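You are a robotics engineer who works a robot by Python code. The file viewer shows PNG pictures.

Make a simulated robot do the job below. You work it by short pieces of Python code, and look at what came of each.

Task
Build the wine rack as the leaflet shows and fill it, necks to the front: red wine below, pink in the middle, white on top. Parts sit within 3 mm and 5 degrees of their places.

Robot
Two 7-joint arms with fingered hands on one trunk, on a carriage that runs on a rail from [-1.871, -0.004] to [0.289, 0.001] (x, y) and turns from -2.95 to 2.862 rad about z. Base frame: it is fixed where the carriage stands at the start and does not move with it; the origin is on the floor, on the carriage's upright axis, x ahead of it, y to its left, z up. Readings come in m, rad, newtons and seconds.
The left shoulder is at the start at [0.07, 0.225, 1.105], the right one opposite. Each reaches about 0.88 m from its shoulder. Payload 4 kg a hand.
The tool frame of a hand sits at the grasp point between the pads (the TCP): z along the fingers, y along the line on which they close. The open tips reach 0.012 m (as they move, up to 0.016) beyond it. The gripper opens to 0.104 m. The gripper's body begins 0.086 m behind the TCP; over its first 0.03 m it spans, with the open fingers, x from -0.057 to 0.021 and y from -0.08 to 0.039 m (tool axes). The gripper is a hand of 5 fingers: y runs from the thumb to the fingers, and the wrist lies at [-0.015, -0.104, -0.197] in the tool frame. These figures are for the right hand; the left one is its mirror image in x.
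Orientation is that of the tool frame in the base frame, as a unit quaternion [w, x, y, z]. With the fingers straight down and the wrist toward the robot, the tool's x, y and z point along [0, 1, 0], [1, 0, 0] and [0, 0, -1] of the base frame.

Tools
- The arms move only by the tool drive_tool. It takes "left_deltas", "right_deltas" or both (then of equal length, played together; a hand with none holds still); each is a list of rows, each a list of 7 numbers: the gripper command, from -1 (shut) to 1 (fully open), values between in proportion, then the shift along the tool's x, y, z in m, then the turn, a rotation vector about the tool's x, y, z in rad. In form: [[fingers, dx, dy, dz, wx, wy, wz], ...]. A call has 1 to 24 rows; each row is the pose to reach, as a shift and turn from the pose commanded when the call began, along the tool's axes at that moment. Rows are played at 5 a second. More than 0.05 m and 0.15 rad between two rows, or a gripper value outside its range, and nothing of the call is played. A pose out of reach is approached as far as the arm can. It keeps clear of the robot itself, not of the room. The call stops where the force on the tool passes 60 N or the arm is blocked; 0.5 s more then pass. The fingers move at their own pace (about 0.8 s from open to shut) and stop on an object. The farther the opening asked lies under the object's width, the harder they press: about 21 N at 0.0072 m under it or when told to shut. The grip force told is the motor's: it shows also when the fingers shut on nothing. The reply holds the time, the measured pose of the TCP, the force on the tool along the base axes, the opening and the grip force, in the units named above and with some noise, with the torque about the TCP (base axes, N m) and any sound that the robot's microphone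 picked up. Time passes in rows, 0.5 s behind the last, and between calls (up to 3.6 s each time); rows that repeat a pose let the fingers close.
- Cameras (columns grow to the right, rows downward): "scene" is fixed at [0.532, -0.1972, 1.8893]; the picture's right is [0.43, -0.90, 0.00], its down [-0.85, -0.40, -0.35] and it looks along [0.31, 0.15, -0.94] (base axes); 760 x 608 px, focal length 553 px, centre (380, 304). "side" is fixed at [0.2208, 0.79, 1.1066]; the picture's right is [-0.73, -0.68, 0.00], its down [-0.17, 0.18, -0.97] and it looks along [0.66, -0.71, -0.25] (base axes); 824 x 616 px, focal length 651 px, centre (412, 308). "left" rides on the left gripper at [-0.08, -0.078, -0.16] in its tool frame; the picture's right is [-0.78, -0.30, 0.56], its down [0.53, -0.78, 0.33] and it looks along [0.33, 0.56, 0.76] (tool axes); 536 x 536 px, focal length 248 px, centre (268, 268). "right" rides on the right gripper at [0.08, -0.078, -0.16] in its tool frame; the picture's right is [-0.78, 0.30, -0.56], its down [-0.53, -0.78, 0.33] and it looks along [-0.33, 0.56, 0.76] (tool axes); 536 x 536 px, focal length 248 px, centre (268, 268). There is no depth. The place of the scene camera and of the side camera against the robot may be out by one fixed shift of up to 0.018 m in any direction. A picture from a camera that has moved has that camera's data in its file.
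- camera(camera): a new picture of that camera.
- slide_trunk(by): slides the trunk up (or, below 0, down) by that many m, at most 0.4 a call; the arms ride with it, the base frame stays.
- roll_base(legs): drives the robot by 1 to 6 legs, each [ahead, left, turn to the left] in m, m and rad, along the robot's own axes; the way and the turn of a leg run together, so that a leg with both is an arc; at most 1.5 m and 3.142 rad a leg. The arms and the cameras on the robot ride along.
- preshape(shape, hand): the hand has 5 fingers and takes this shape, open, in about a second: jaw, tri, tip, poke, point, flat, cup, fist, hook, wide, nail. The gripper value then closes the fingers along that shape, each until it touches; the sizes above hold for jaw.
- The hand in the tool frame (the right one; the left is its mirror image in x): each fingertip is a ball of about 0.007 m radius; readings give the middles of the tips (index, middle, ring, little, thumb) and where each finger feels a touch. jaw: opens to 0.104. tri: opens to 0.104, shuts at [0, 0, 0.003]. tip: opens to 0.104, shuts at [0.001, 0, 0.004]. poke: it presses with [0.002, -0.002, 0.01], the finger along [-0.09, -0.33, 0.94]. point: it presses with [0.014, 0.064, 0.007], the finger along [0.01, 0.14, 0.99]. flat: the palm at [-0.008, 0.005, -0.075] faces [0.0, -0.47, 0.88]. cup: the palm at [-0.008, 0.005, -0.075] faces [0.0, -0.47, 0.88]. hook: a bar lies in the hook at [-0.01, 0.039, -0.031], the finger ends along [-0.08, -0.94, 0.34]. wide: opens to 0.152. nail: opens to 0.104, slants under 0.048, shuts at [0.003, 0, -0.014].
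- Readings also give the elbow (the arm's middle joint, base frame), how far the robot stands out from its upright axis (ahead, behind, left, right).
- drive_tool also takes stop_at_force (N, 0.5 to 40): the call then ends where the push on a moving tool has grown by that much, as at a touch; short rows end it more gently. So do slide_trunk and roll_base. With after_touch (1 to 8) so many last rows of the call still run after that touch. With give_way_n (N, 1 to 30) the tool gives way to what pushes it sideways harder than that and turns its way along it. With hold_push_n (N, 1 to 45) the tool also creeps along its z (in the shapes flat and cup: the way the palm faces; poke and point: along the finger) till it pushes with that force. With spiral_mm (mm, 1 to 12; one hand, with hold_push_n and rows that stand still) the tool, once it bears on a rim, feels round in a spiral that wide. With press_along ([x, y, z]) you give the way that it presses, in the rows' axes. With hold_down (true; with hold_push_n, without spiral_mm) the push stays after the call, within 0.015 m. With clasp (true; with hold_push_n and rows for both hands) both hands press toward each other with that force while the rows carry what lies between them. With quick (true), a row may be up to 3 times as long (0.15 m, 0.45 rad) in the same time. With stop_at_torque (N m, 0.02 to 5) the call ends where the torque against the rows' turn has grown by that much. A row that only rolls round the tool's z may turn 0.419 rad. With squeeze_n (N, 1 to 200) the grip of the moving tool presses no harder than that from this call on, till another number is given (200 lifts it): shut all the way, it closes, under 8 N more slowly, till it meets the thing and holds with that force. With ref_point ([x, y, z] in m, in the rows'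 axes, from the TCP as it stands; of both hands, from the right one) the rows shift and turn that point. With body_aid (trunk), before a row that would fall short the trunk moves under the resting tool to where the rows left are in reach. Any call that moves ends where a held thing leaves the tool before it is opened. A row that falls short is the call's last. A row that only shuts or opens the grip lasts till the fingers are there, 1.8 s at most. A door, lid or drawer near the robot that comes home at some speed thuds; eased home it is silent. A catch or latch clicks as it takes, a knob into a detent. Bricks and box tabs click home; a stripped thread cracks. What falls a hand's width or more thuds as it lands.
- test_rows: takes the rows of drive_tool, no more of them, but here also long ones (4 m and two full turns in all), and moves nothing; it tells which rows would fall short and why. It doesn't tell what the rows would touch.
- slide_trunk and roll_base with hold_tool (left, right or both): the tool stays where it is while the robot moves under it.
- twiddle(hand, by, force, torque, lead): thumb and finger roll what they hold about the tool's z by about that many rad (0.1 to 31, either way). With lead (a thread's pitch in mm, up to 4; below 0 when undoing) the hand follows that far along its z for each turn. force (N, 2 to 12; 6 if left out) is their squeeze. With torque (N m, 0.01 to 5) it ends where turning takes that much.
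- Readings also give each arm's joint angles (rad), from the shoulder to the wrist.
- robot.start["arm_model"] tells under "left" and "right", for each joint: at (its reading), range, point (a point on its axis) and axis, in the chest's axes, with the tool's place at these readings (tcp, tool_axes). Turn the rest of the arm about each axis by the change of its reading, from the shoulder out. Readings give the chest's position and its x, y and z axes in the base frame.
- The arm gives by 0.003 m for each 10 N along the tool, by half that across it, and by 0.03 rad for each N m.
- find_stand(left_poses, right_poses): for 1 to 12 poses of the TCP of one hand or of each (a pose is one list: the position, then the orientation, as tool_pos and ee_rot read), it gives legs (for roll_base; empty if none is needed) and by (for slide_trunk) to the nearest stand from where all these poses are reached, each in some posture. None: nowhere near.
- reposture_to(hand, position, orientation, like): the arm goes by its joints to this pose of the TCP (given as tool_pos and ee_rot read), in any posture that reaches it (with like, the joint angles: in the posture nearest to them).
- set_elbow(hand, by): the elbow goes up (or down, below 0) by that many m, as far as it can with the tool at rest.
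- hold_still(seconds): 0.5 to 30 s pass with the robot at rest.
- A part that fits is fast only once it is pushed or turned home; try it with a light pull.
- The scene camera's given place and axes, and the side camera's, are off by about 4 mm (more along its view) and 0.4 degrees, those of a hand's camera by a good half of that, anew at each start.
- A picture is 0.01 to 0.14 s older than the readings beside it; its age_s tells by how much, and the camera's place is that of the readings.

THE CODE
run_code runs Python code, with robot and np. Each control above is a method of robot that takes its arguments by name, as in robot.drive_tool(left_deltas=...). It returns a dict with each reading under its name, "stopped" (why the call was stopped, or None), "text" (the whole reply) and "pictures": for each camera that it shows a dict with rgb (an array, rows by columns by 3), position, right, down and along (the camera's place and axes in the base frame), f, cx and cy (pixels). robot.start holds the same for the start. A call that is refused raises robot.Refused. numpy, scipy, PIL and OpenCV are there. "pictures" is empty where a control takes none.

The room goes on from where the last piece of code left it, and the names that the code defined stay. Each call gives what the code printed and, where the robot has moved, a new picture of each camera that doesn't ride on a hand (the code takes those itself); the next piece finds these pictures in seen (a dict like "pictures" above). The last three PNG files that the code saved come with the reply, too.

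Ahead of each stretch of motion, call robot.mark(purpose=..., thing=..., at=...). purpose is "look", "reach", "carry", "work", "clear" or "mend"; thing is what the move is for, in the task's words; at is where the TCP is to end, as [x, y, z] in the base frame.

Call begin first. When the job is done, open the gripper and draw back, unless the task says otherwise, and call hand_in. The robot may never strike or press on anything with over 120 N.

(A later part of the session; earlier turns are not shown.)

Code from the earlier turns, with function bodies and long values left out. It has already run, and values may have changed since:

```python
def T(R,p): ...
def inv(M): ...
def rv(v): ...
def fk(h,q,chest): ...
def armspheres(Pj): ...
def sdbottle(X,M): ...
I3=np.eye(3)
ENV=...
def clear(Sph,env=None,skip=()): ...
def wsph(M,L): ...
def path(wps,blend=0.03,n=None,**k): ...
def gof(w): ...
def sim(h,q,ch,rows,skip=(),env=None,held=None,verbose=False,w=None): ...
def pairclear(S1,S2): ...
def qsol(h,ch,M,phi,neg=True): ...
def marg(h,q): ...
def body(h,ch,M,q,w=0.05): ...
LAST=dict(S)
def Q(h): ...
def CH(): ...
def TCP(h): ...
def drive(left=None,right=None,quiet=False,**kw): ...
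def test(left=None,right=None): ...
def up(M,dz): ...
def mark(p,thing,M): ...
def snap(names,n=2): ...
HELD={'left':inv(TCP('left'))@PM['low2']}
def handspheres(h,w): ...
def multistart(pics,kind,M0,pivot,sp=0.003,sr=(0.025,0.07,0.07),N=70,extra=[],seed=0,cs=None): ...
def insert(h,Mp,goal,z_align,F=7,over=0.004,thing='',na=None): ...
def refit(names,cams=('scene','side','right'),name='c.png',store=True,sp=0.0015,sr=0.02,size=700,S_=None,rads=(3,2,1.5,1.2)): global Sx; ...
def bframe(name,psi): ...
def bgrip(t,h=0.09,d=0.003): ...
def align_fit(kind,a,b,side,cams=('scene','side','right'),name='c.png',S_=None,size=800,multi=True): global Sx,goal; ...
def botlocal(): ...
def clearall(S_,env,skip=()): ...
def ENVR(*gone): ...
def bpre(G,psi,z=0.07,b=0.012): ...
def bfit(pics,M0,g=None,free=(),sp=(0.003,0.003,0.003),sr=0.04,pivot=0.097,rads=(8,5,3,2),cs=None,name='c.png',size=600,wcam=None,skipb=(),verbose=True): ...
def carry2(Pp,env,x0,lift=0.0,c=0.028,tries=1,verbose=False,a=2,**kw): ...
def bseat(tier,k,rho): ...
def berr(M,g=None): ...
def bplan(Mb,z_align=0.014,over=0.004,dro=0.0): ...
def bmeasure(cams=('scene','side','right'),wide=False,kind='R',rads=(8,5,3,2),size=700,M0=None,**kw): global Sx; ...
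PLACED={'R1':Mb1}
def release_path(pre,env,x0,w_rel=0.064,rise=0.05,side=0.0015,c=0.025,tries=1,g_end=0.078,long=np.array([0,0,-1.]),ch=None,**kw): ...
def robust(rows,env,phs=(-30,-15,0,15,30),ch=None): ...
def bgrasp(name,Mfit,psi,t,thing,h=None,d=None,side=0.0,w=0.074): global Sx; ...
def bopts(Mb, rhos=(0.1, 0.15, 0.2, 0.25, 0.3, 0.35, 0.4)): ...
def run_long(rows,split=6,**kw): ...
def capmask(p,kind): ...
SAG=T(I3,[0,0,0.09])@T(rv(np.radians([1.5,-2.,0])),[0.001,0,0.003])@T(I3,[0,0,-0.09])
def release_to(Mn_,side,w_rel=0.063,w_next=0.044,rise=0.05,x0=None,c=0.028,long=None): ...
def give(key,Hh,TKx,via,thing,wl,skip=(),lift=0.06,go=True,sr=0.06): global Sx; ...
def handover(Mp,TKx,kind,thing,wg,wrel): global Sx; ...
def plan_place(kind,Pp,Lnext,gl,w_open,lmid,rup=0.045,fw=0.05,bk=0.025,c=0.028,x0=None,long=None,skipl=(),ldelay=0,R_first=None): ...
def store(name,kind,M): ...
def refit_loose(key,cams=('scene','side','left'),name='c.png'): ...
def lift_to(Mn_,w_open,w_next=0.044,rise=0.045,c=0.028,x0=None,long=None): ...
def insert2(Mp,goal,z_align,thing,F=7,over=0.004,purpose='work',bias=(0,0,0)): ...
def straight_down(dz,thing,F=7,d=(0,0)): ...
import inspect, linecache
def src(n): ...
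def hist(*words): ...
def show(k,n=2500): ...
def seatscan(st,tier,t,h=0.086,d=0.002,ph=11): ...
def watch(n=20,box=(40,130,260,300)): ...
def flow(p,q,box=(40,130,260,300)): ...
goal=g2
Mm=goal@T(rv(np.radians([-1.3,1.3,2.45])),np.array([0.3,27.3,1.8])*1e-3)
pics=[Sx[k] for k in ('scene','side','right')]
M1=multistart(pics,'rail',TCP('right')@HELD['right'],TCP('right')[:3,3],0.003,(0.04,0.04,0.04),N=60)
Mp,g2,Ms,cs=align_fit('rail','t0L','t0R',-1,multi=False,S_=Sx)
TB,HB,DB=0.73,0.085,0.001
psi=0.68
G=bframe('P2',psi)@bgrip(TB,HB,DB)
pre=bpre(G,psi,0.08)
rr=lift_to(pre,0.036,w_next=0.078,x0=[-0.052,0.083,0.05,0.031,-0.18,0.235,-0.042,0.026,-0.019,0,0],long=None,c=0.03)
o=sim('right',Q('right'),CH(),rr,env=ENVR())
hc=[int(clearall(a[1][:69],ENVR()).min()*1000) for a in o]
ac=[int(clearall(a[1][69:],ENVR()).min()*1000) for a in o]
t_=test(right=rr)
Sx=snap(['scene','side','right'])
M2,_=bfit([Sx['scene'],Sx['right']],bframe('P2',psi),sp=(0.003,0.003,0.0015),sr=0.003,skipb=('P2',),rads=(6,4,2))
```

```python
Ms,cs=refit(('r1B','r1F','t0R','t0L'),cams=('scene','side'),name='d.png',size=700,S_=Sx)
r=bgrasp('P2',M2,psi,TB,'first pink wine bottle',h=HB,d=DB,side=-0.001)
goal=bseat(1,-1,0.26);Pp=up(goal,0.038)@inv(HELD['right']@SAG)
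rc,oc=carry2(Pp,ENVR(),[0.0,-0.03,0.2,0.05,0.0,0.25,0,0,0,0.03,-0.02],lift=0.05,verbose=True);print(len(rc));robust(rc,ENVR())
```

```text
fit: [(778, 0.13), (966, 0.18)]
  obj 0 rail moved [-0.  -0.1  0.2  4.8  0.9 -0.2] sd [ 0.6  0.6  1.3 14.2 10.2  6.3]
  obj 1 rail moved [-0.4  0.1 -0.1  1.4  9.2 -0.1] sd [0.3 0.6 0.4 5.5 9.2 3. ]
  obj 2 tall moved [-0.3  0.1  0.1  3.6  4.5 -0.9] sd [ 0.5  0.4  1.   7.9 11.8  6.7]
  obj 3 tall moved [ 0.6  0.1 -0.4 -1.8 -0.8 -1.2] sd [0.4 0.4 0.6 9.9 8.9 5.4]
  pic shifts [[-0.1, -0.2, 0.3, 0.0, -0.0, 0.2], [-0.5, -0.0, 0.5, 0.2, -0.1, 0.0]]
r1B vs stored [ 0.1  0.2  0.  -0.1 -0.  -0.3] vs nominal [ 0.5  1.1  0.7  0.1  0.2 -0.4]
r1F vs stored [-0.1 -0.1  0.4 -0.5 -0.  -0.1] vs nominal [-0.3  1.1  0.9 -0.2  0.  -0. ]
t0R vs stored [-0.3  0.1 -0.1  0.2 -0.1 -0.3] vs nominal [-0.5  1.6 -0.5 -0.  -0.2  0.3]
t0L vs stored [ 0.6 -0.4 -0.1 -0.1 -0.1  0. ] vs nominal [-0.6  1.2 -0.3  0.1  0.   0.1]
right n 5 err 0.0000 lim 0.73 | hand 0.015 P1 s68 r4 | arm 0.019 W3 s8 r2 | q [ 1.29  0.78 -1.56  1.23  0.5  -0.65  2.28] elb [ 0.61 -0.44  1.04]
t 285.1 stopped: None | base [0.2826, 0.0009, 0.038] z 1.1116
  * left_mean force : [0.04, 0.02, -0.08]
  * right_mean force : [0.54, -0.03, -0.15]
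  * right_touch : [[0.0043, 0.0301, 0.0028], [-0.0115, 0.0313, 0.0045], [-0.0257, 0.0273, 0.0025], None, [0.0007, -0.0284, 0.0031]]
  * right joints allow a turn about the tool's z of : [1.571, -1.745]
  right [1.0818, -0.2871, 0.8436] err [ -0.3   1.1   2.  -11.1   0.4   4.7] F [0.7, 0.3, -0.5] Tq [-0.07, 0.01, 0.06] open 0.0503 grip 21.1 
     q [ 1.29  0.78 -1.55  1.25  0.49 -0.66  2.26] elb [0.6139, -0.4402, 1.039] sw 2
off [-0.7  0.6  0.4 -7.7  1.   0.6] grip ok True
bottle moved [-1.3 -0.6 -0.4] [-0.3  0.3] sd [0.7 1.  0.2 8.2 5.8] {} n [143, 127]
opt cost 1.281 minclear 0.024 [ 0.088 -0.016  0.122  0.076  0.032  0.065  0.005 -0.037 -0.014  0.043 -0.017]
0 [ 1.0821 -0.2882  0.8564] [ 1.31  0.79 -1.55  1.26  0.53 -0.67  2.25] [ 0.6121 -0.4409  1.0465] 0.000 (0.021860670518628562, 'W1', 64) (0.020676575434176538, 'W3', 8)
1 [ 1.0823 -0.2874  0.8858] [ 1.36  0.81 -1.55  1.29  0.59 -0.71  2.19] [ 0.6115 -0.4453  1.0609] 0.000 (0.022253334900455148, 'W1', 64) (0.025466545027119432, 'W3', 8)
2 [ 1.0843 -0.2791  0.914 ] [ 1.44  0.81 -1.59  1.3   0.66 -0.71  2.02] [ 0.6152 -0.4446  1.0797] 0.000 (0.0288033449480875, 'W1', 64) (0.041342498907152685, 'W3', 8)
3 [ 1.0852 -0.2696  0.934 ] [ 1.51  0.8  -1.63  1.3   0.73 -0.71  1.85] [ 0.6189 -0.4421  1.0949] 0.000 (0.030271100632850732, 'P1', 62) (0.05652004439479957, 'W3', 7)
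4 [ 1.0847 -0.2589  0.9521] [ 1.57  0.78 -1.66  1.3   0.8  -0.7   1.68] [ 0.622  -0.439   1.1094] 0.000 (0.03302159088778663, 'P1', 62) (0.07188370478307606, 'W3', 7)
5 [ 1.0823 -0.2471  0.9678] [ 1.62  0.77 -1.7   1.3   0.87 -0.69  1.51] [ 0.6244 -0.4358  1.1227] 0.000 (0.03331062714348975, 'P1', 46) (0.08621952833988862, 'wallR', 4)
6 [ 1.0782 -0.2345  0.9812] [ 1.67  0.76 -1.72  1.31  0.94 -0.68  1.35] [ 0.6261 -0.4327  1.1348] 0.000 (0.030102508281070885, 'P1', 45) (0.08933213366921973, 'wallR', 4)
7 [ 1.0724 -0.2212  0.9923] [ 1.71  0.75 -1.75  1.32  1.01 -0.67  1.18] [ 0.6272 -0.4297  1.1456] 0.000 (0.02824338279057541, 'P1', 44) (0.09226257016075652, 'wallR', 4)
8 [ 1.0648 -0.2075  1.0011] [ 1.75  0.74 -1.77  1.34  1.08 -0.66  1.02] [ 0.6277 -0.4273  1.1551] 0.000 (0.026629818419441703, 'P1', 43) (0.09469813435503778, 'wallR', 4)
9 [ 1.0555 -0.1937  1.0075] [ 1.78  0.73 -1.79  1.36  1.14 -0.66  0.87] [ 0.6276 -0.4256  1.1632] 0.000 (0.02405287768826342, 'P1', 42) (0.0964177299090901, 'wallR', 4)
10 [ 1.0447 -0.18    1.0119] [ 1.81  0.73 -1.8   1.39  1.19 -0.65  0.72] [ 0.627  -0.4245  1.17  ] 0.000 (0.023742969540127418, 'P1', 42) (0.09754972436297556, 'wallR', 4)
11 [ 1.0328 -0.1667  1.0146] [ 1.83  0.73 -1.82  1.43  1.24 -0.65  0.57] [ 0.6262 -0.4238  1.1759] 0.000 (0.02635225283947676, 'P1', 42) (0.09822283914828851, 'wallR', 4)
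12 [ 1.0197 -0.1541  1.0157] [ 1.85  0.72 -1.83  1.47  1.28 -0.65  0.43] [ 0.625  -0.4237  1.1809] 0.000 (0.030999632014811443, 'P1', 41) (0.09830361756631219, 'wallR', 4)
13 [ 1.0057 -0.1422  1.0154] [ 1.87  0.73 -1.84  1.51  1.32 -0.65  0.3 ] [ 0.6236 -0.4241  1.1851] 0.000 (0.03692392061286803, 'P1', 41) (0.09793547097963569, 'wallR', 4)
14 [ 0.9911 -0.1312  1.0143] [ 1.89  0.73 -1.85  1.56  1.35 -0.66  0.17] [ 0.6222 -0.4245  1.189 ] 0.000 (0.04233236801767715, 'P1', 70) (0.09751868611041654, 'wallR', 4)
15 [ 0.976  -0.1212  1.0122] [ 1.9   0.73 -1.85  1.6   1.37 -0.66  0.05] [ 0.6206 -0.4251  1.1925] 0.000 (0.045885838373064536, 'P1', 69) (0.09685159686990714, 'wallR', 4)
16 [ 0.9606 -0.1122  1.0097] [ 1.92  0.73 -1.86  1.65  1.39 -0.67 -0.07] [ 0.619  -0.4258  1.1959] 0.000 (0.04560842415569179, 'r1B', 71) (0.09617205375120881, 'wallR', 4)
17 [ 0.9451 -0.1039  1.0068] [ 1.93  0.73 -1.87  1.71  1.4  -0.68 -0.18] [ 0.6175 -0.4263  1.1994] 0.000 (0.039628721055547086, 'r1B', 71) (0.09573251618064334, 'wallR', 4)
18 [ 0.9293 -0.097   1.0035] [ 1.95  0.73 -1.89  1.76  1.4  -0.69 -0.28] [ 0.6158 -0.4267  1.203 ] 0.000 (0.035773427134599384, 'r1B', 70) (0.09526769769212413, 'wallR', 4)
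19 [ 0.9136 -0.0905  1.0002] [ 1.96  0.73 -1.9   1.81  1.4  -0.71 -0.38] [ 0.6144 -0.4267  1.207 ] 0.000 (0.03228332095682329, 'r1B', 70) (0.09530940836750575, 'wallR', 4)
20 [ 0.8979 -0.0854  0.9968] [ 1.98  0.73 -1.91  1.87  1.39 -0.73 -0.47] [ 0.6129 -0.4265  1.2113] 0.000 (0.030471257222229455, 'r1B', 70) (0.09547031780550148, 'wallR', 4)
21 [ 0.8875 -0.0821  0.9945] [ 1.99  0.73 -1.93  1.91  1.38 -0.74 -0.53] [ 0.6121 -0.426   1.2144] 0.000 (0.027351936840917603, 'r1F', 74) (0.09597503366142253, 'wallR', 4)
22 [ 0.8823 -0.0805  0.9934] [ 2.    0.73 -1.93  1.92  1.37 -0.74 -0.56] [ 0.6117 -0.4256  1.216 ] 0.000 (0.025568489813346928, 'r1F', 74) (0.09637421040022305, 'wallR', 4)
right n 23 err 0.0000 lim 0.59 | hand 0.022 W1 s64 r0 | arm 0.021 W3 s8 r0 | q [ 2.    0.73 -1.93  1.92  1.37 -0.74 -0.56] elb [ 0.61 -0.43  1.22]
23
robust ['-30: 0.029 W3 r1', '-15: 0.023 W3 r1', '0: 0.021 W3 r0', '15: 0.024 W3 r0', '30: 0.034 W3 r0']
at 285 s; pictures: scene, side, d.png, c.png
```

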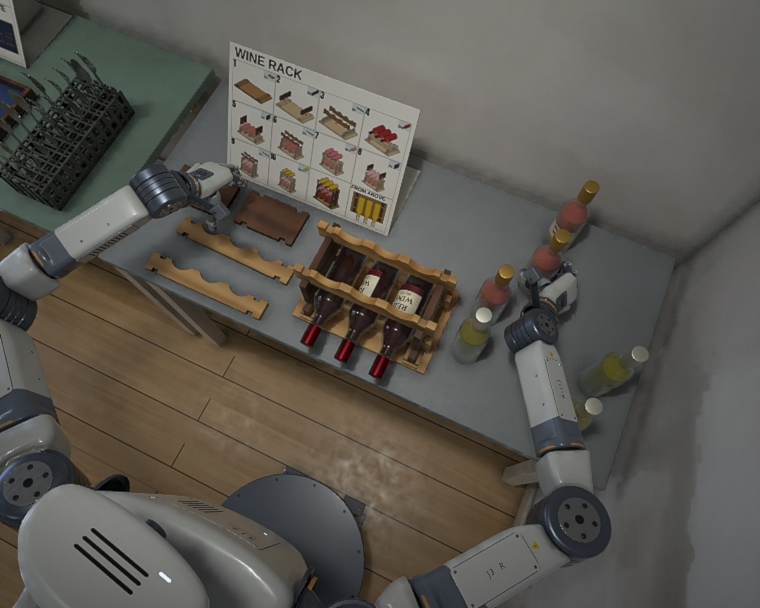

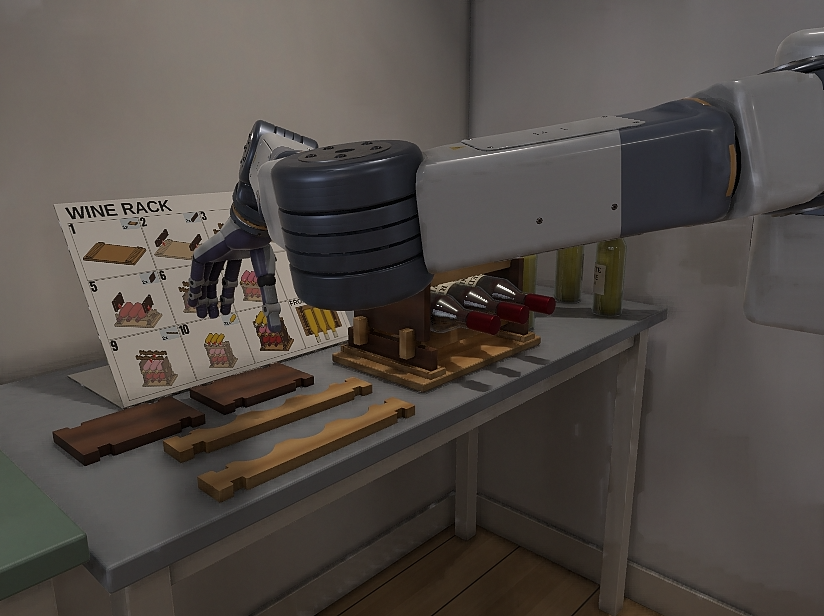

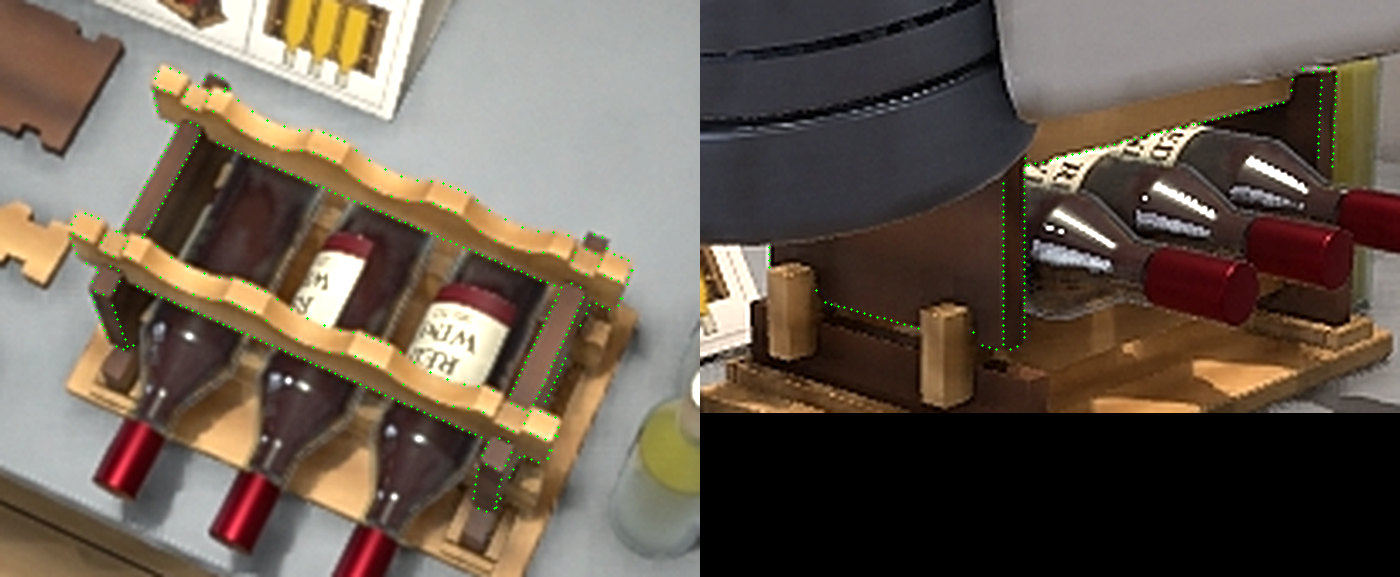

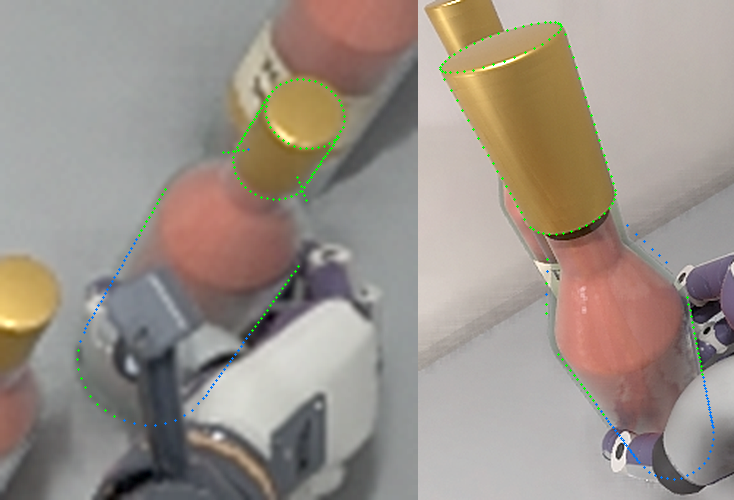

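```python
def sagcheck(rows,env=None,skip0=3):
    env=env or ENVR();out=[]
    for w in([0,0,0],[0,-8,0],[0,6,0],[5,0,0],[-5,0,0]):
        S=T(I3,[0,0,0.09])@T(rv(np.radians(w)),[0,0,0])@T(I3,[0,0,-0.09]);Bs=wsph(HELD['right']@S,botlocal())
        c=[clear(wsph(M,Bs),env) for M,g in rows[skip0:]];i=int(np.argmin([x[0] for x in c]));out.append('%s %.3f %s r%d'%(w,c[i][0],c[i][1],i+skip0))
    print(out);return min(float(o.split('] ')[1].split()[0]) for o in out)
rc,oc=carry2(Pp,ENVR(),[0.088,-0.016,0.13,0.076,0.032,0.08,0.005,-0.037,-0.014,0.043,-0.017],lift=0.05,c=0.034);print(len(rc));robust(rc,ENVR())
print([int(clear(a[1],ENVR(),('table',))[0]*1000) for a in oc]);sagcheck(rc)
print('pair',min(pairclear(a[1],body('left',CH(),TCP('left'),Q('left'),0.104)) for a in oc))
```

```text
opt cost 1.288 minclear 0.024 [ 0.091 -0.022  0.131  0.086  0.031  0.07   0.008 -0.045 -0.001  0.047 -0.029]
right n 23 err 0.0000 lim 0.59 | hand 0.022 W1 s64 r0 | arm 0.021 W3 s8 r0 | q [ 1.99  0.73 -1.91  1.92  1.37 -0.76 -0.56] elb [ 0.61 -0.43  1.21]
23
robust ['-30: 0.029 W3 r1', '-15: 0.023 W3 r1', '0: 0.021 W3 r0', '15: 0.024 W3 r0', '30: 0.034 W3 r0']
[20, 22, 30, 32, 37, 36, 34, 33, 30, 28, 29, 32, 36, 41, 43, 47, 46, 40, 36, 32, 30, 27, 25]
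['[0, 0, 0] 0.026 r1F r22', '[0, -8, 0] 0.020 r1B r22', '[0, 6, 0] 0.021 r1F r22', '[5, 0, 0] 0.025 r1F r22', '[-5, 0, 0] 0.026 r1F r22']
pair 0.256476958251649
at 285 s; pictures: none, as the robot has not moved
```

```python
mark('carry','first pink wine bottle',goal@inv(HELD['right']))
r=run_long(rc)
HELD['right']=HELD['right']@SAG
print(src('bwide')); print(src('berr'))
Mb1=bmeasure(wide=True,kind='P');off=bopts(Mb1);print(off)
```

```text
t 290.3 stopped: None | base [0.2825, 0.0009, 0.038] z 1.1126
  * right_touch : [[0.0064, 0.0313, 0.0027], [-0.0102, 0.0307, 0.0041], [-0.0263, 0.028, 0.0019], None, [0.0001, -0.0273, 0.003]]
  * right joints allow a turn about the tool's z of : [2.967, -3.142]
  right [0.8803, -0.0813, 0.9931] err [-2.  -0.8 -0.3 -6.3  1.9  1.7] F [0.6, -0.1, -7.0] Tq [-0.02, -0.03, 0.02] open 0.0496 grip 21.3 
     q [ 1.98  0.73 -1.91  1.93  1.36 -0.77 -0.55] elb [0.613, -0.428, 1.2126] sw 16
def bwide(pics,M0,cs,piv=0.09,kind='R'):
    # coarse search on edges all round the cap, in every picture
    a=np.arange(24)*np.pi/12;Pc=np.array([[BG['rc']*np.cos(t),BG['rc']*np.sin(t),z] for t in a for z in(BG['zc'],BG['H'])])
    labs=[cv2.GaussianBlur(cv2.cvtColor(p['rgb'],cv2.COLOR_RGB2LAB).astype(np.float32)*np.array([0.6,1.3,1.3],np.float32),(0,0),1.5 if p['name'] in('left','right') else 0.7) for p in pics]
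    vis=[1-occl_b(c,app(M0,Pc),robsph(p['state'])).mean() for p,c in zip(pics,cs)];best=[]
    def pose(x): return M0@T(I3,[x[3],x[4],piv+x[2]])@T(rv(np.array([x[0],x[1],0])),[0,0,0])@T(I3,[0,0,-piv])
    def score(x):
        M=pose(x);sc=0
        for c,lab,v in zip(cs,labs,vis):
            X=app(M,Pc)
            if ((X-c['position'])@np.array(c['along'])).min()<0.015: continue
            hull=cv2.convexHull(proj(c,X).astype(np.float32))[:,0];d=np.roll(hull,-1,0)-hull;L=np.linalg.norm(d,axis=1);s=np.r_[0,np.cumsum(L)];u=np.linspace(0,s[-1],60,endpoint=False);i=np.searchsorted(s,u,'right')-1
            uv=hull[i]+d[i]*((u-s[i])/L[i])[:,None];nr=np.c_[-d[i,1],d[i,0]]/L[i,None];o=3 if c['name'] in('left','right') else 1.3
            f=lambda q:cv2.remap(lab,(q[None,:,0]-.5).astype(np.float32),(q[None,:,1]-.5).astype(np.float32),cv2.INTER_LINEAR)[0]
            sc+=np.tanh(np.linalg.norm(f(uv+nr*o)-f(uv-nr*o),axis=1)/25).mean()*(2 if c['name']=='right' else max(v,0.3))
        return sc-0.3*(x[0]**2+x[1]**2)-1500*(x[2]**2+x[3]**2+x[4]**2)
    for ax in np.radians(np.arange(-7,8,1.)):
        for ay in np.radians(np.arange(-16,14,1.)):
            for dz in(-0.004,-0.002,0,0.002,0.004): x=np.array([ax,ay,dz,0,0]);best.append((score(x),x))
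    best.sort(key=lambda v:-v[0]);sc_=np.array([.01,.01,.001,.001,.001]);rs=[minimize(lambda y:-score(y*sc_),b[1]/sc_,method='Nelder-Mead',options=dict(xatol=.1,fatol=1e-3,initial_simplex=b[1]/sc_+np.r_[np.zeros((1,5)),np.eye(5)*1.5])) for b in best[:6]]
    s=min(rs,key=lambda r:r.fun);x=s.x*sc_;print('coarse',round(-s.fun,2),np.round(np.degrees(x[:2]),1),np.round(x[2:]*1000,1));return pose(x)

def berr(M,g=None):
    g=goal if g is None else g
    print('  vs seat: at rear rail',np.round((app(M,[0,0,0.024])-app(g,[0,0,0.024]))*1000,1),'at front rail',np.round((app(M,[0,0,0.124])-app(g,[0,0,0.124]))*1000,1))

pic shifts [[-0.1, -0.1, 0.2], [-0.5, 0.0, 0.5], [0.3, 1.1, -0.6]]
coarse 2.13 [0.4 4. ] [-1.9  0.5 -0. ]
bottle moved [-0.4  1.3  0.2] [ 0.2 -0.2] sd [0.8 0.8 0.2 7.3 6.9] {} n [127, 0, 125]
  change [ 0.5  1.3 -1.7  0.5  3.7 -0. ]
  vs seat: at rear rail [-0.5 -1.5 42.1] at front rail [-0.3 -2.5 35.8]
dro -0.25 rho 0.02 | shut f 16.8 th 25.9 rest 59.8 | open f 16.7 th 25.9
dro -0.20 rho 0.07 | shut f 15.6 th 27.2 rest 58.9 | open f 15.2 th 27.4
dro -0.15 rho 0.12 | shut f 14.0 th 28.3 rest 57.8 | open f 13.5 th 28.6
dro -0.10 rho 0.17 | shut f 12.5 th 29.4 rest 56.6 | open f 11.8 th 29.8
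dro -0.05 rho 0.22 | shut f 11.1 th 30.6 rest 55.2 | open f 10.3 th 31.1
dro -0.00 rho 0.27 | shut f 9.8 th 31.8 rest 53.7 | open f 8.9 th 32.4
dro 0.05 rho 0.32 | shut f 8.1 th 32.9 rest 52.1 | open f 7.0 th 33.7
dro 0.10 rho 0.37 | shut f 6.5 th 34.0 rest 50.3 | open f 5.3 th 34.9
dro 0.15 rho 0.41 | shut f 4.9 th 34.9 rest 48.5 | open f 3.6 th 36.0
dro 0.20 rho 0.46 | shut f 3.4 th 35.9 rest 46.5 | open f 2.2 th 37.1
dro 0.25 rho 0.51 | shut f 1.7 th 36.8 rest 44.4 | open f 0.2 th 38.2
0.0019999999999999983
at 291 s; pictures: scene, side, c.png
```

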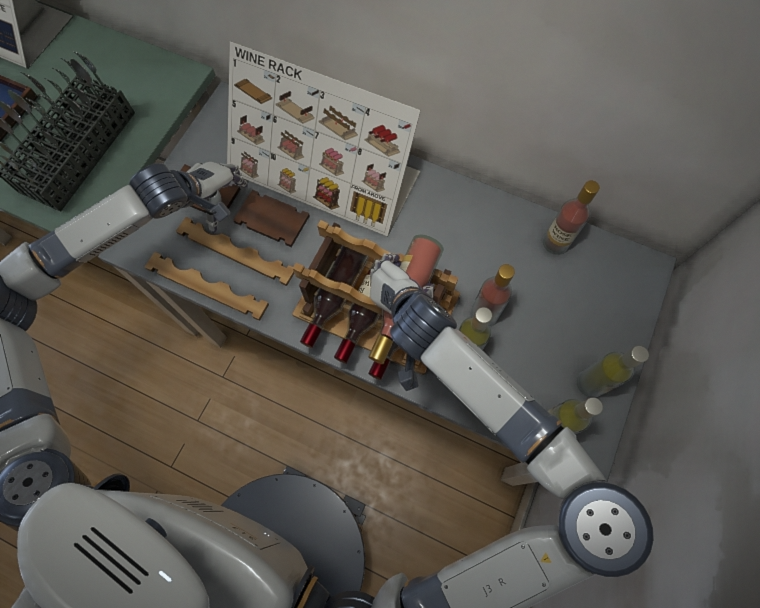

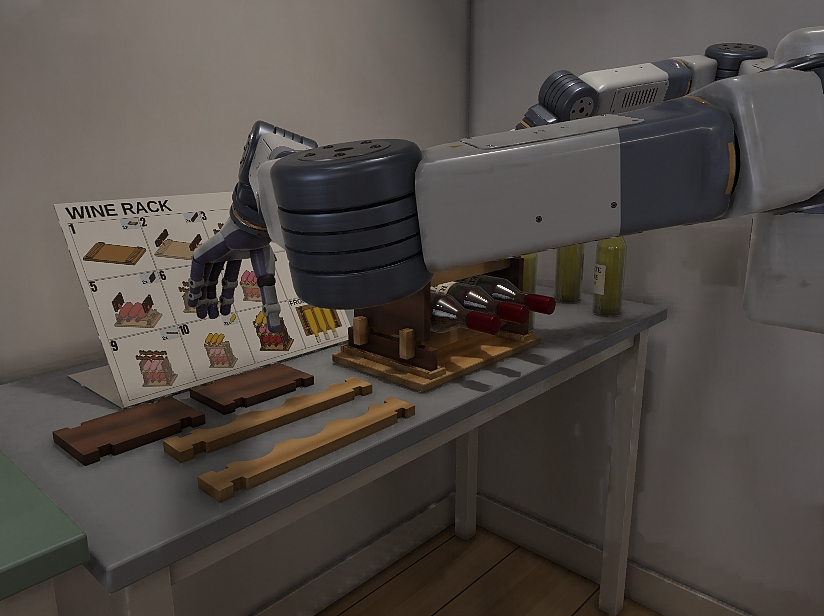

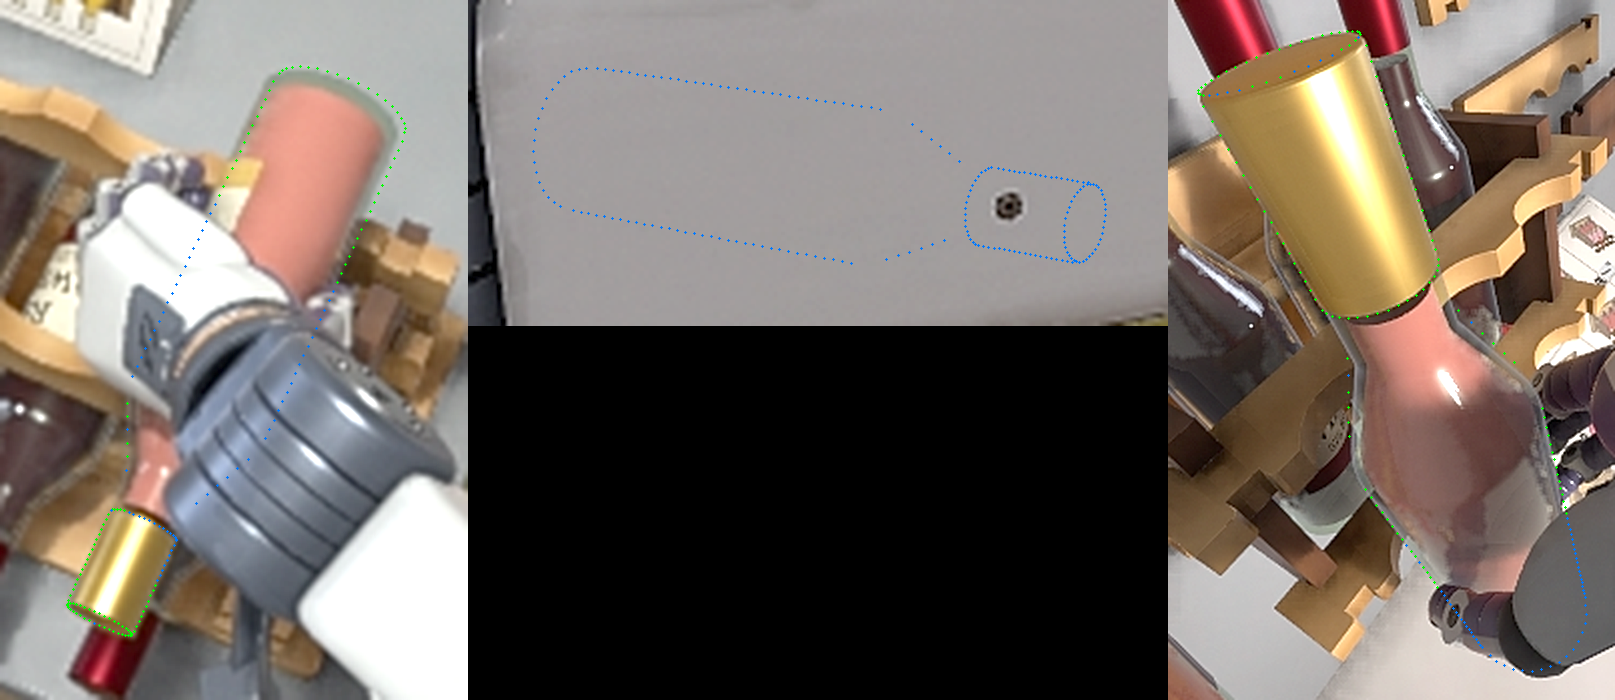

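```python
rows,g_=bplan(Mb1,z_align=0.020,over=0.0035,dro=-0.02)
o=sim('right',Q('right'),CH(),rows,w=0.052)
mark('carry','first pink wine bottle',g_@inv(HELD['right']))
r=drive(right=rows,stop_at_force=9)
Mb1=bmeasure()
```

```text
hand at seat (0.01181990495314425, 'r1F', 4) rows 9
right n 9 err 0.0000 lim 0.59 | hand 0.009 r1F s4 r8 | arm 0.095 wallR s4 r0 | q [ 1.91  0.72 -1.93  1.91  1.35 -0.72 -0.53] elb [ 0.62 -0.42  1.19]
t 293.4 stopped: stopped in row 9 (right hand): the force on the tool changed by as much as was asked; the commanded pose now lies on the row's line, as far along as the tool got | base [0.2825, 0.0009, 0.038] z 1.1131
  * right_touch : [[0.005, 0.0292, 0.0026], [-0.0114, 0.0314, 0.0042], [-0.0269, 0.0271, 0.0019], None, [-0.0006, -0.0282, 0.0031]]
  * right joints allow a turn about the tool's z of : [2.967, -3.142]
  * stopped in row 9 (right hand) : the force on the tool changed by as much as was asked; the commanded pose now lies on the row's line, as far along as the tool got
  right [0.8812, -0.0773, 0.9577] err [0. 0. 0. 0. 0. 0.] F [-0.1, -0.1, -2.6] Tq [0.04, -0.09, -0.04] open 0.0496 grip 21.0 
     q [ 1.91  0.72 -1.92  1.91  1.34 -0.73 -0.53] elb [0.6226, -0.4225, 1.1928] sw 15
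pic shifts [[-0.1, -0.1, 0.1], [-0.5, -0.0, 0.5], [-0.9, 0.7, -0.4]]
bottle moved [0.7 2.  0.3] [-0.5  1.1] sd [0.7 0.7 0.2 5.8 6.6] {} n [137, 0, 134]
  change [ 0.6  2.   0.3 -0.5  1.1 -0. ]
  vs seat: at rear rail [0.3 0.3 4.6] at front rail [ 0.4 -0.3  1.7]
at 294 s; pictures: scene, side, c.png
```

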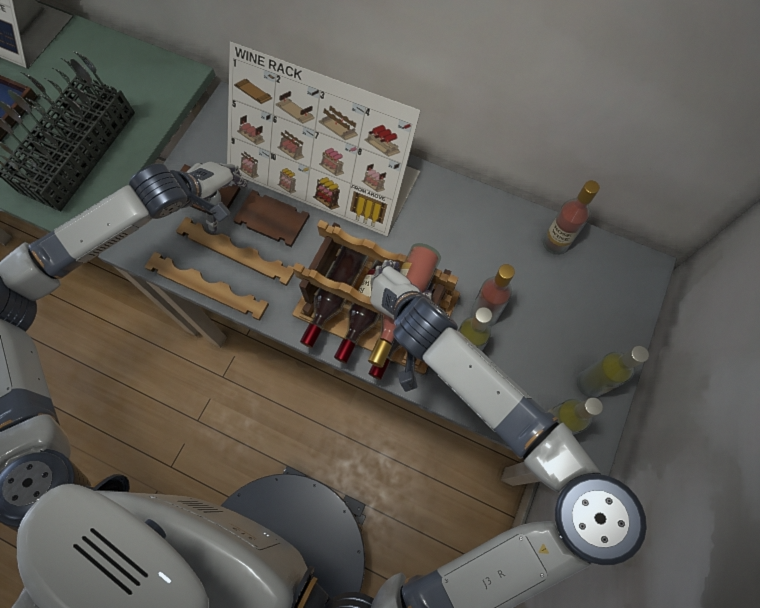

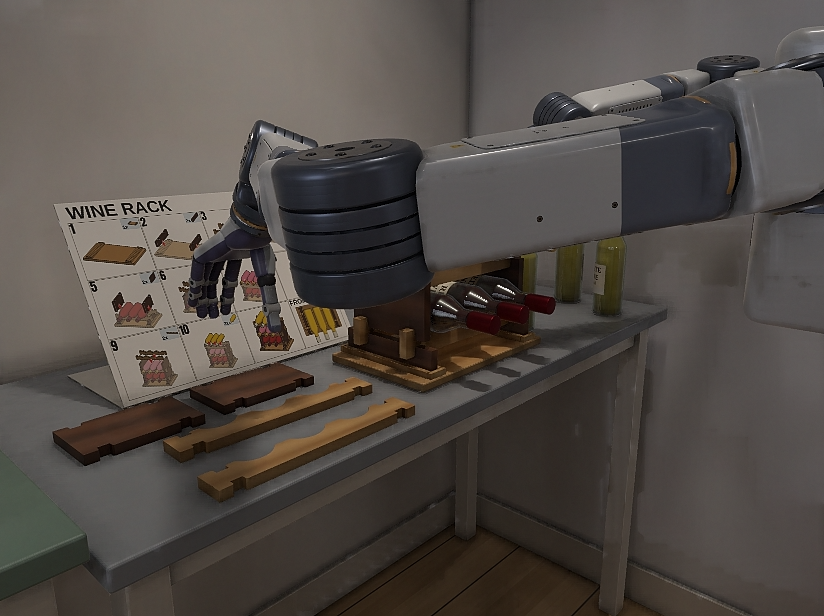

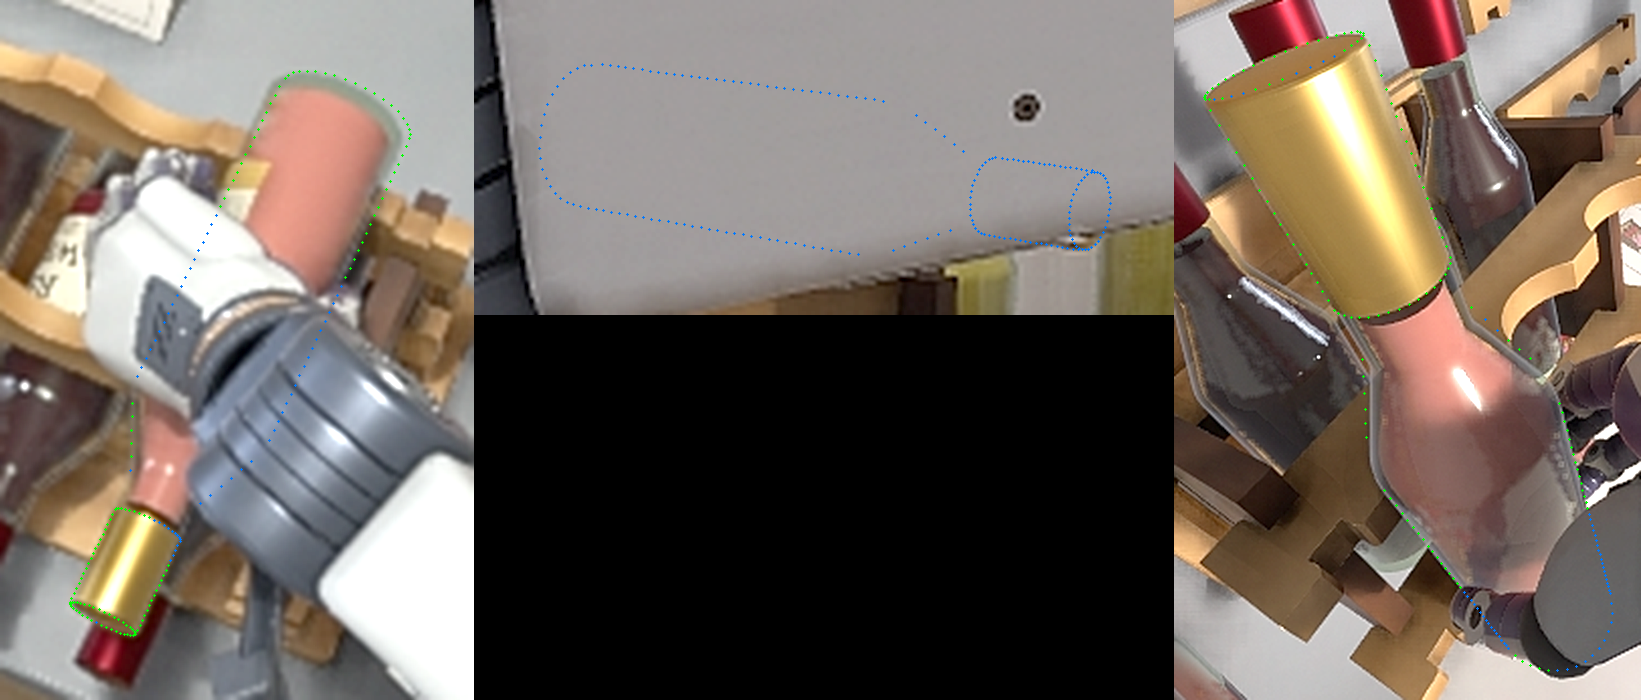

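```python
Mseat=bseat(1,-1,0.26);PLACED['P2']=Mseat;ENV['P2']=('bottle',Mseat,None)
print(np.round(LAST['right_fingertips'],4))
env=ENVR('P1');res=[]
for t in (0.7,0.76,0.82):
  for h in (0.085,0.088):
    for psi in np.arange(1.16,1.7,0.06):
      G=bframe('P1',psi)@bgrip(t,h,0.001)@T(I3,[0,0.002,0])
      ch_=clear(np.vstack([wsph(up(G,z),handspheres('right',0.074)) for z in(0,0.02,0.04,0.07,0.11)]),env)
      row_=[]
      for ph in (0,10,20):
        q=qsol('right',CH(),G,ph)
        if q is None: row_.append('--');continue
        c=clear(armspheres(fk('right',q,CH())[1]),env);row_.append('%.3f %s m%.2f q6 %.2f'%(c[0],c[1],marg('right',q),q[5]))
      if h==0.085: print(t,h,round(psi,2),'%.3f %s s%d'%(ch_[0],ch_[1],ch_[2]%69),row_)
```

```text
[[ 0.0058  0.034   0.004 ]
 [-0.011   0.0362  0.004 ]
 [-0.0278  0.0323 -0.0001]
 [-0.0425  0.0307 -0.0123]
 [-0.0008 -0.0334  0.0031]]
0.7 0.085 1.16 0.009 W1 s44 ['0.027 W3 m0.92 q6 -0.39', '0.026 W3 m0.83 q6 -0.31', '0.026 W3 m0.53 q6 -0.25']
0.7 0.085 1.22 0.010 W1 s44 ['0.018 W3 m0.96 q6 -0.35', '0.017 W3 m0.84 q6 -0.25', '0.017 W3 m0.54 q6 -0.17']
0.7 0.085 1.28 0.011 W1 s42 ['0.009 W3 m1.00 q6 -0.33', '0.008 W3 m0.85 q6 -0.21', '0.008 W3 m0.55 q6 -0.10']
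0.7 0.085 1.34 0.011 W1 s42 ['0.001 W3 m1.05 q6 -0.33', '-0.001 W3 m0.85 q6 -0.21', '-0.001 W3 m0.56 q6 -0.09']
0.7 0.085 1.4 0.011 W3 s64 ['-0.008 W3 m1.09 q6 -0.35', '-0.009 W3 m0.86 q6 -0.24', '-0.009 W3 m0.37 q6 -0.14']
0.7 0.085 1.46 0.009 W3 s64 ['-0.016 W3 m0.91 q6 -0.39', '-0.017 W3 m0.62 q6 -0.29', '-0.016 W3 m0.14 q6 -0.22']
0.7 0.085 1.52 0.009 W3 s64 ['-0.023 W3 m0.75 q6 -0.45', '-0.023 W3 m0.45 q6 -0.36', '-0.022 W3 m0.04 q6 -0.31']
0.7 0.085 1.58 0.011 W3 s64 ['-0.027 W3 m0.63 q6 -0.51', '-0.027 W3 m0.35 q6 -0.44', '--']
0.7 0.085 1.64 0.015 W1 s41 ['-0.029 W3 m0.54 q6 -0.59', '-0.028 W3 m0.27 q6 -0.52', '--']
0.7 0.085 1.7 0.015 W1 s40 ['-0.032 W3 m0.47 q6 -0.66', '-0.035 W3 m0.22 q6 -0.61', '--']
0.76 0.085 1.16 0.009 W1 s45 ['0.031 W3 m0.92 q6 -0.46', '0.030 W3 m0.81 q6 -0.37', '0.030 W3 m0.52 q6 -0.30']
0.76 0.085 1.22 0.010 W1 s44 ['0.022 W3 m0.95 q6 -0.42', '0.021 W3 m0.82 q6 -0.32', '0.021 W3 m0.53 q6 -0.23']
0.76 0.085 1.28 0.011 W1 s42 ['0.013 W3 m0.99 q6 -0.39', '0.012 W3 m0.83 q6 -0.28', '0.013 W3 m0.53 q6 -0.17']
0.76 0.085 1.34 0.011 W1 s42 ['0.005 W3 m1.03 q6 -0.38', '0.004 W3 m0.84 q6 -0.26', '0.004 W3 m0.54 q6 -0.14']
0.76 0.085 1.4 0.011 W1 s42 ['-0.003 W3 m1.08 q6 -0.39', '-0.004 W3 m0.84 q6 -0.27', '-0.003 W3 m0.55 q6 -0.16']
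0.76 0.085 1.46 0.012 W1 s42 ['-0.011 W3 m1.07 q6 -0.42', '-0.011 W3 m0.83 q6 -0.31', '-0.010 W3 m0.44 q6 -0.22']
0.76 0.085 1.52 0.013 W1 s42 ['-0.017 W3 m0.90 q6 -0.46', '-0.017 W3 m0.64 q6 -0.36', '-0.016 W3 m0.25 q6 -0.29']
0.76 0.085 1.58 0.014 W1 s42 ['-0.022 W3 m0.77 q6 -0.51', '-0.021 W3 m0.50 q6 -0.43', '-0.020 W3 m0.15 q6 -0.37']
0.76 0.085 1.64 0.015 W1 s41 ['-0.024 W3 m0.66 q6 -0.58', '-0.023 W3 m0.40 q6 -0.50', '-0.021 W3 m0.08 q6 -0.45']
0.76 0.085 1.7 0.015 W1 s40 ['-0.030 W3 m0.58 q6 -0.65', '-0.030 W3 m0.33 q6 -0.58', '-0.026 W3 m0.04 q6 -0.54']
0.82 0.085 1.16 0.009 W1 s68 ['0.033 wallR m0.91 q6 -0.53', '0.034 W3 m0.80 q6 -0.44', '0.035 W3 m0.51 q6 -0.35']
0.82 0.085 1.22 0.010 W1 s44 ['0.026 W3 m0.95 q6 -0.48', '0.025 W3 m0.81 q6 -0.38', '0.026 W3 m0.52 q6 -0.29']
0.82 0.085 1.28 0.011 W1 s42 ['0.018 W3 m0.98 q6 -0.45', '0.017 W3 m0.81 q6 -0.34', '0.018 W3 m0.52 q6 -0.23']
0.82 0.085 1.34 0.011 W1 s42 ['0.010 W3 m1.02 q6 -0.43', '0.009 W3 m0.82 q6 -0.32', '0.010 W3 m0.53 q6 -0.20']
0.82 0.085 1.4 0.011 W1 s42 ['0.002 W3 m1.06 q6 -0.43', '0.002 W3 m0.83 q6 -0.31', '0.003 W3 m0.54 q6 -0.20']
0.82 0.085 1.46 0.012 W1 s42 ['-0.005 W3 m1.11 q6 -0.45', '-0.005 W3 m0.83 q6 -0.33', '-0.004 W3 m0.55 q6 -0.23']
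0.82 0.085 1.52 0.013 W1 s42 ['-0.011 W3 m1.04 q6 -0.48', '-0.011 W3 m0.81 q6 -0.37', '-0.009 W3 m0.48 q6 -0.28']
0.82 0.085 1.58 0.014 W1 s42 ['-0.015 W3 m0.90 q6 -0.52', '-0.015 W3 m0.65 q6 -0.43', '-0.013 W3 m0.33 q6 -0.35']
0.82 0.085 1.64 0.015 W1 s41 ['-0.019 W3 m0.78 q6 -0.58', '-0.017 W3 m0.53 q6 -0.49', '-0.015 W3 m0.23 q6 -0.43']
0.82 0.085 1.7 0.015 W1 s40 ['-0.026 W3 m0.69 q6 -0.64', '-0.023 W3 m0.44 q6 -0.56', '-0.017 W3 m0.16 q6 -0.50']
at 294 s; pictures: none, as the robot has not moved
```

```python
TB=0.77;psi=1.19;G=bframe('P1',psi)@bgrip(TB,HB,DB)@T(I3,[0,0.002,0]);pre=bpre(G,psi,0.09,0.008)
print(clear(wsph(pre,handspheres('right',0.076))))
ra,rb,o=release_path(pre,ENVR(),[0,0.0,0.12,0.0,-0.03,0.2,0,0,0,0,0],side=0.0025,g_end=0.076,c=0.026,tries=2);print(len(rb),[int(clearall(a[1][69:],ENVR()).min()*1000) for a in o]);robust(rb,ENVR())
og=sim('right',o[-1][0],CH(),path([(pre,gof(0.076)),(G,gof(0.074))],n=6),skip=('P1',),verbose=True)
print(np.round([m[:3,3] for m,g in rb],3))
```

```text
(0.013728200688732917, 'P1', 40)
opt cost 1.074 minclear 0.013 [-0.038  0.075  0.017  0.066  0.016  0.159  0.003 -0.016 -0.022  0.007 -0.004]
right n 22 err 0.0000 lim 0.57 | hand 0.000 P2 s40 r0 | arm 0.019 wallR s4 r21 | q [ 1.6   1.06 -1.77  1.67  1.09 -0.48  1.62] elb [ 0.55 -0.5   1.11]
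hand clear per row [0, 0, 4, 14, 23, 25, 27, 31, 36, 40, 44, 49, 52, 48, 43, 37, 30, 25, 21, 16, 16, 13]
20 [99, 99, 98, 97, 97, 96, 93, 90, 86, 82, 77, 72, 67, 61, 55, 49, 43, 37, 30, 24, 20, 18]
robust ['-30: 0.041 W3 r19', '-15: 0.027 wallR r19', '0: 0.018 wallR r19', '15: 0.024 wallR r19', '30: 0.045 wallR r19']
0 [ 0.9731 -0.2283  0.9232] [ 1.58  1.06 -1.77  1.66  1.06 -0.46  1.64] [ 0.5555 -0.502   1.111 ] 0.000 (0.015358898268962163, 'W1', 42) (0.020031596751279482, 'wallR', 4)
1 [ 0.9738 -0.2266  0.9032] [ 1.54  1.04 -1.77  1.65  1.   -0.43  1.69] [ 0.5586 -0.4996  1.1026] 0.000 (0.009077249996344286, 'W1', 42) (0.02242490079142108, 'wallR', 4)
2 [ 0.9744 -0.225   0.8832] [ 1.49  1.03 -1.76  1.63  0.93 -0.41  1.73] [ 0.5618 -0.4968  1.0934] 0.000 (0.009035317698865786, 'W1', 44) (0.025197014803790843, 'wallR', 4)
3 [ 0.9751 -0.2233  0.8632] [ 1.44  1.01 -1.75  1.61  0.86 -0.38  1.78] [ 0.5648 -0.4936  1.0831] 0.000 (0.009174592687363009, 'W1', 44) (0.025798524928641736, 'W3', 9)
4 [ 0.9755 -0.2222  0.8499] [ 1.4   1.   -1.74  1.59  0.82 -0.37  1.81] [ 0.5667 -0.4913  1.0757] 0.000 (0.009303641606819367, 'W1', 44) (0.025510326631428895, 'W3', 9)
5 [ 0.9758 -0.2217  0.8432] [ 1.38  1.   -1.73  1.58  0.8  -0.36  1.82] [ 0.5676 -0.4901  1.0719] 0.000 (0.00937894371683766, 'W1', 44) (0.02595648789135087, 'W3', 9)
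right n 6 err 0.0000 lim 0.79 | hand 0.009 W1 s44 r2 | arm 0.020 wallR s4 r0 | q [ 1.38  1.   -1.73  1.58  0.8  -0.36  1.82] elb [ 0.57 -0.49  1.07]
[[ 0.877 -0.074  0.971]
 [ 0.867 -0.071  0.999]
 [ 0.867 -0.069  1.005]
 [ 0.871 -0.069  1.007]
 [ 0.878 -0.072  1.011]
 [ 0.886 -0.077  1.016]
 [ 0.896 -0.084  1.022]
 [ 0.907 -0.093  1.027]
 [ 0.918 -0.104  1.031]
 [ 0.93  -0.116  1.034]
 [ 0.94  -0.128  1.035]
 [ 0.951 -0.142  1.034]
 [ 0.959 -0.155  1.03 ]
 [ 0.967 -0.169  1.022]
 [ 0.972 -0.182  1.012]
 [ 0.976 -0.195  0.997]
 [ 0.977 -0.207  0.979]
 [ 0.976 -0.218  0.957]
 [ 0.974 -0.226  0.941]
 [ 0.973 -0.229  0.933]]
at 294 s; pictures: none, as the robot has not moved
```

```python
ra,rb,o=release_path(pre,ENVR(),[-0.038,0.075,0.03,0.066,0.016,0.159,0.003,-0.016,-0.022,0.007,-0.004],w_rel=0.072,side=0.001,g_end=0.076,c=0.026);print(len(rb),[int(clearall(a[1][69:],ENVR()).min()*1000) for a in o])
t_=test(right=ra+rb) if len(ra+rb)<=24 else None
mark('clear','first pink wine bottle',ra[-1][0]);r=drive(right=ra);HELD.pop('right',None)
assert LAST['right_opening']>0.066
mark('reach','second pink wine bottle',G);r=run_long(rb)
Sx=snap(['scene','side','right'])
M2,_=bfit([Sx['scene'],Sx['right']],bframe('P1',psi),sp=(0.003,0.003,0.0015),sr=0.003,skipb=('P1',),rads=(6,4,2))
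Mw,_=bfit([Sx['scene'],Sx['right']],bframe('W1',0),sp=(0.003,0.003,0.0015),sr=0.003,skipb=('W1',),rads=(6,4,2),name='d.png')
Mq,_=bfit([Sx['scene'],Sx['right']],PLACED['P2'],sp=(0.003,0.003,0.003),sr=0.01,skipb=('P2',),rads=(6,4,2),name='e.png');berr(Mq,bseat(1,-1,0.26))
```

```text
opt cost 1.073 minclear 0.013 [-0.038  0.067  0.025  0.067  0.017  0.158  0.002 -0.016 -0.023  0.005 -0.005]
right n 22 err 0.0000 lim 0.57 | hand 0.006 P2 s40 r0 | arm 0.019 wallR s4 r21 | q [ 1.6   1.06 -1.77  1.67  1.09 -0.48  1.62] elb [ 0.55 -0.5   1.12]
hand clear per row [5, 5, 6, 16, 25, 29, 32, 35, 39, 43, 47, 52, 51, 46, 42, 37, 30, 25, 21, 16, 16, 13]
20 [98, 98, 97, 96, 95, 94, 91, 88, 84, 79, 75, 70, 65, 60, 54, 48, 42, 36, 30, 24, 20, 18]
test: ['every row is in reach']
t 296.6 stopped: None | base [0.2826, 0.0009, 0.038] z 1.1132
  * right joints allow a turn about the tool's z of : [2.967, -3.142]
  right [0.8813, -0.0748, 0.9584] err [ 0.1  1.5  0.9 -2.4  9.5 10.9] F [0.7, 0.5, 0.4] Tq [0.0, 0.01, 0.0] open 0.0738 grip 0.0 
     q [ 1.91  0.72 -1.91  1.9   1.36 -0.73 -0.55] elb [0.6226, -0.4238, 1.1963] sw 15
t 301.1 stopped: None | base [0.2826, 0.0009, 0.038] z 1.114
  * right joints allow a turn about the tool's z of : [2.443, -0.349]
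  right [0.9738, -0.2289, 0.9331] err [ 1.   0.2 -0.1 -1.2  6.1  9.3] F [0.4, 0.3, 0.0] Tq [-0.04, 0.05, 0.02] open 0.0749 grip 0.1 
     q [ 1.62  1.05 -1.79  1.65  1.13 -0.47  1.58] elb [0.556, -0.4995, 1.117] sw 8
bottle moved [-0.3 -0.6 -0.2] [-0. -0.] sd [0.5 0.5 0.7 2.8 2.7] {} n [155, 116]
bottle moved [-1.  -0.2 -0.2] [-0.1  0.1] sd [0.4 0.4 0.8 2.5 2.7] {} n [166, 146]
bottle moved [ 0.6 -0.9 -0.8] [-0.1  0.1] sd [0.8 0.9 0.6 5.8 7.3] {} n [194, 40]
  vs seat: at rear rail [ 0.8  0.9 -0.6] at front rail [ 0.8  0.6 -0.8]
at 301 s; pictures: scene, side, c.png, d.png, e.png
```

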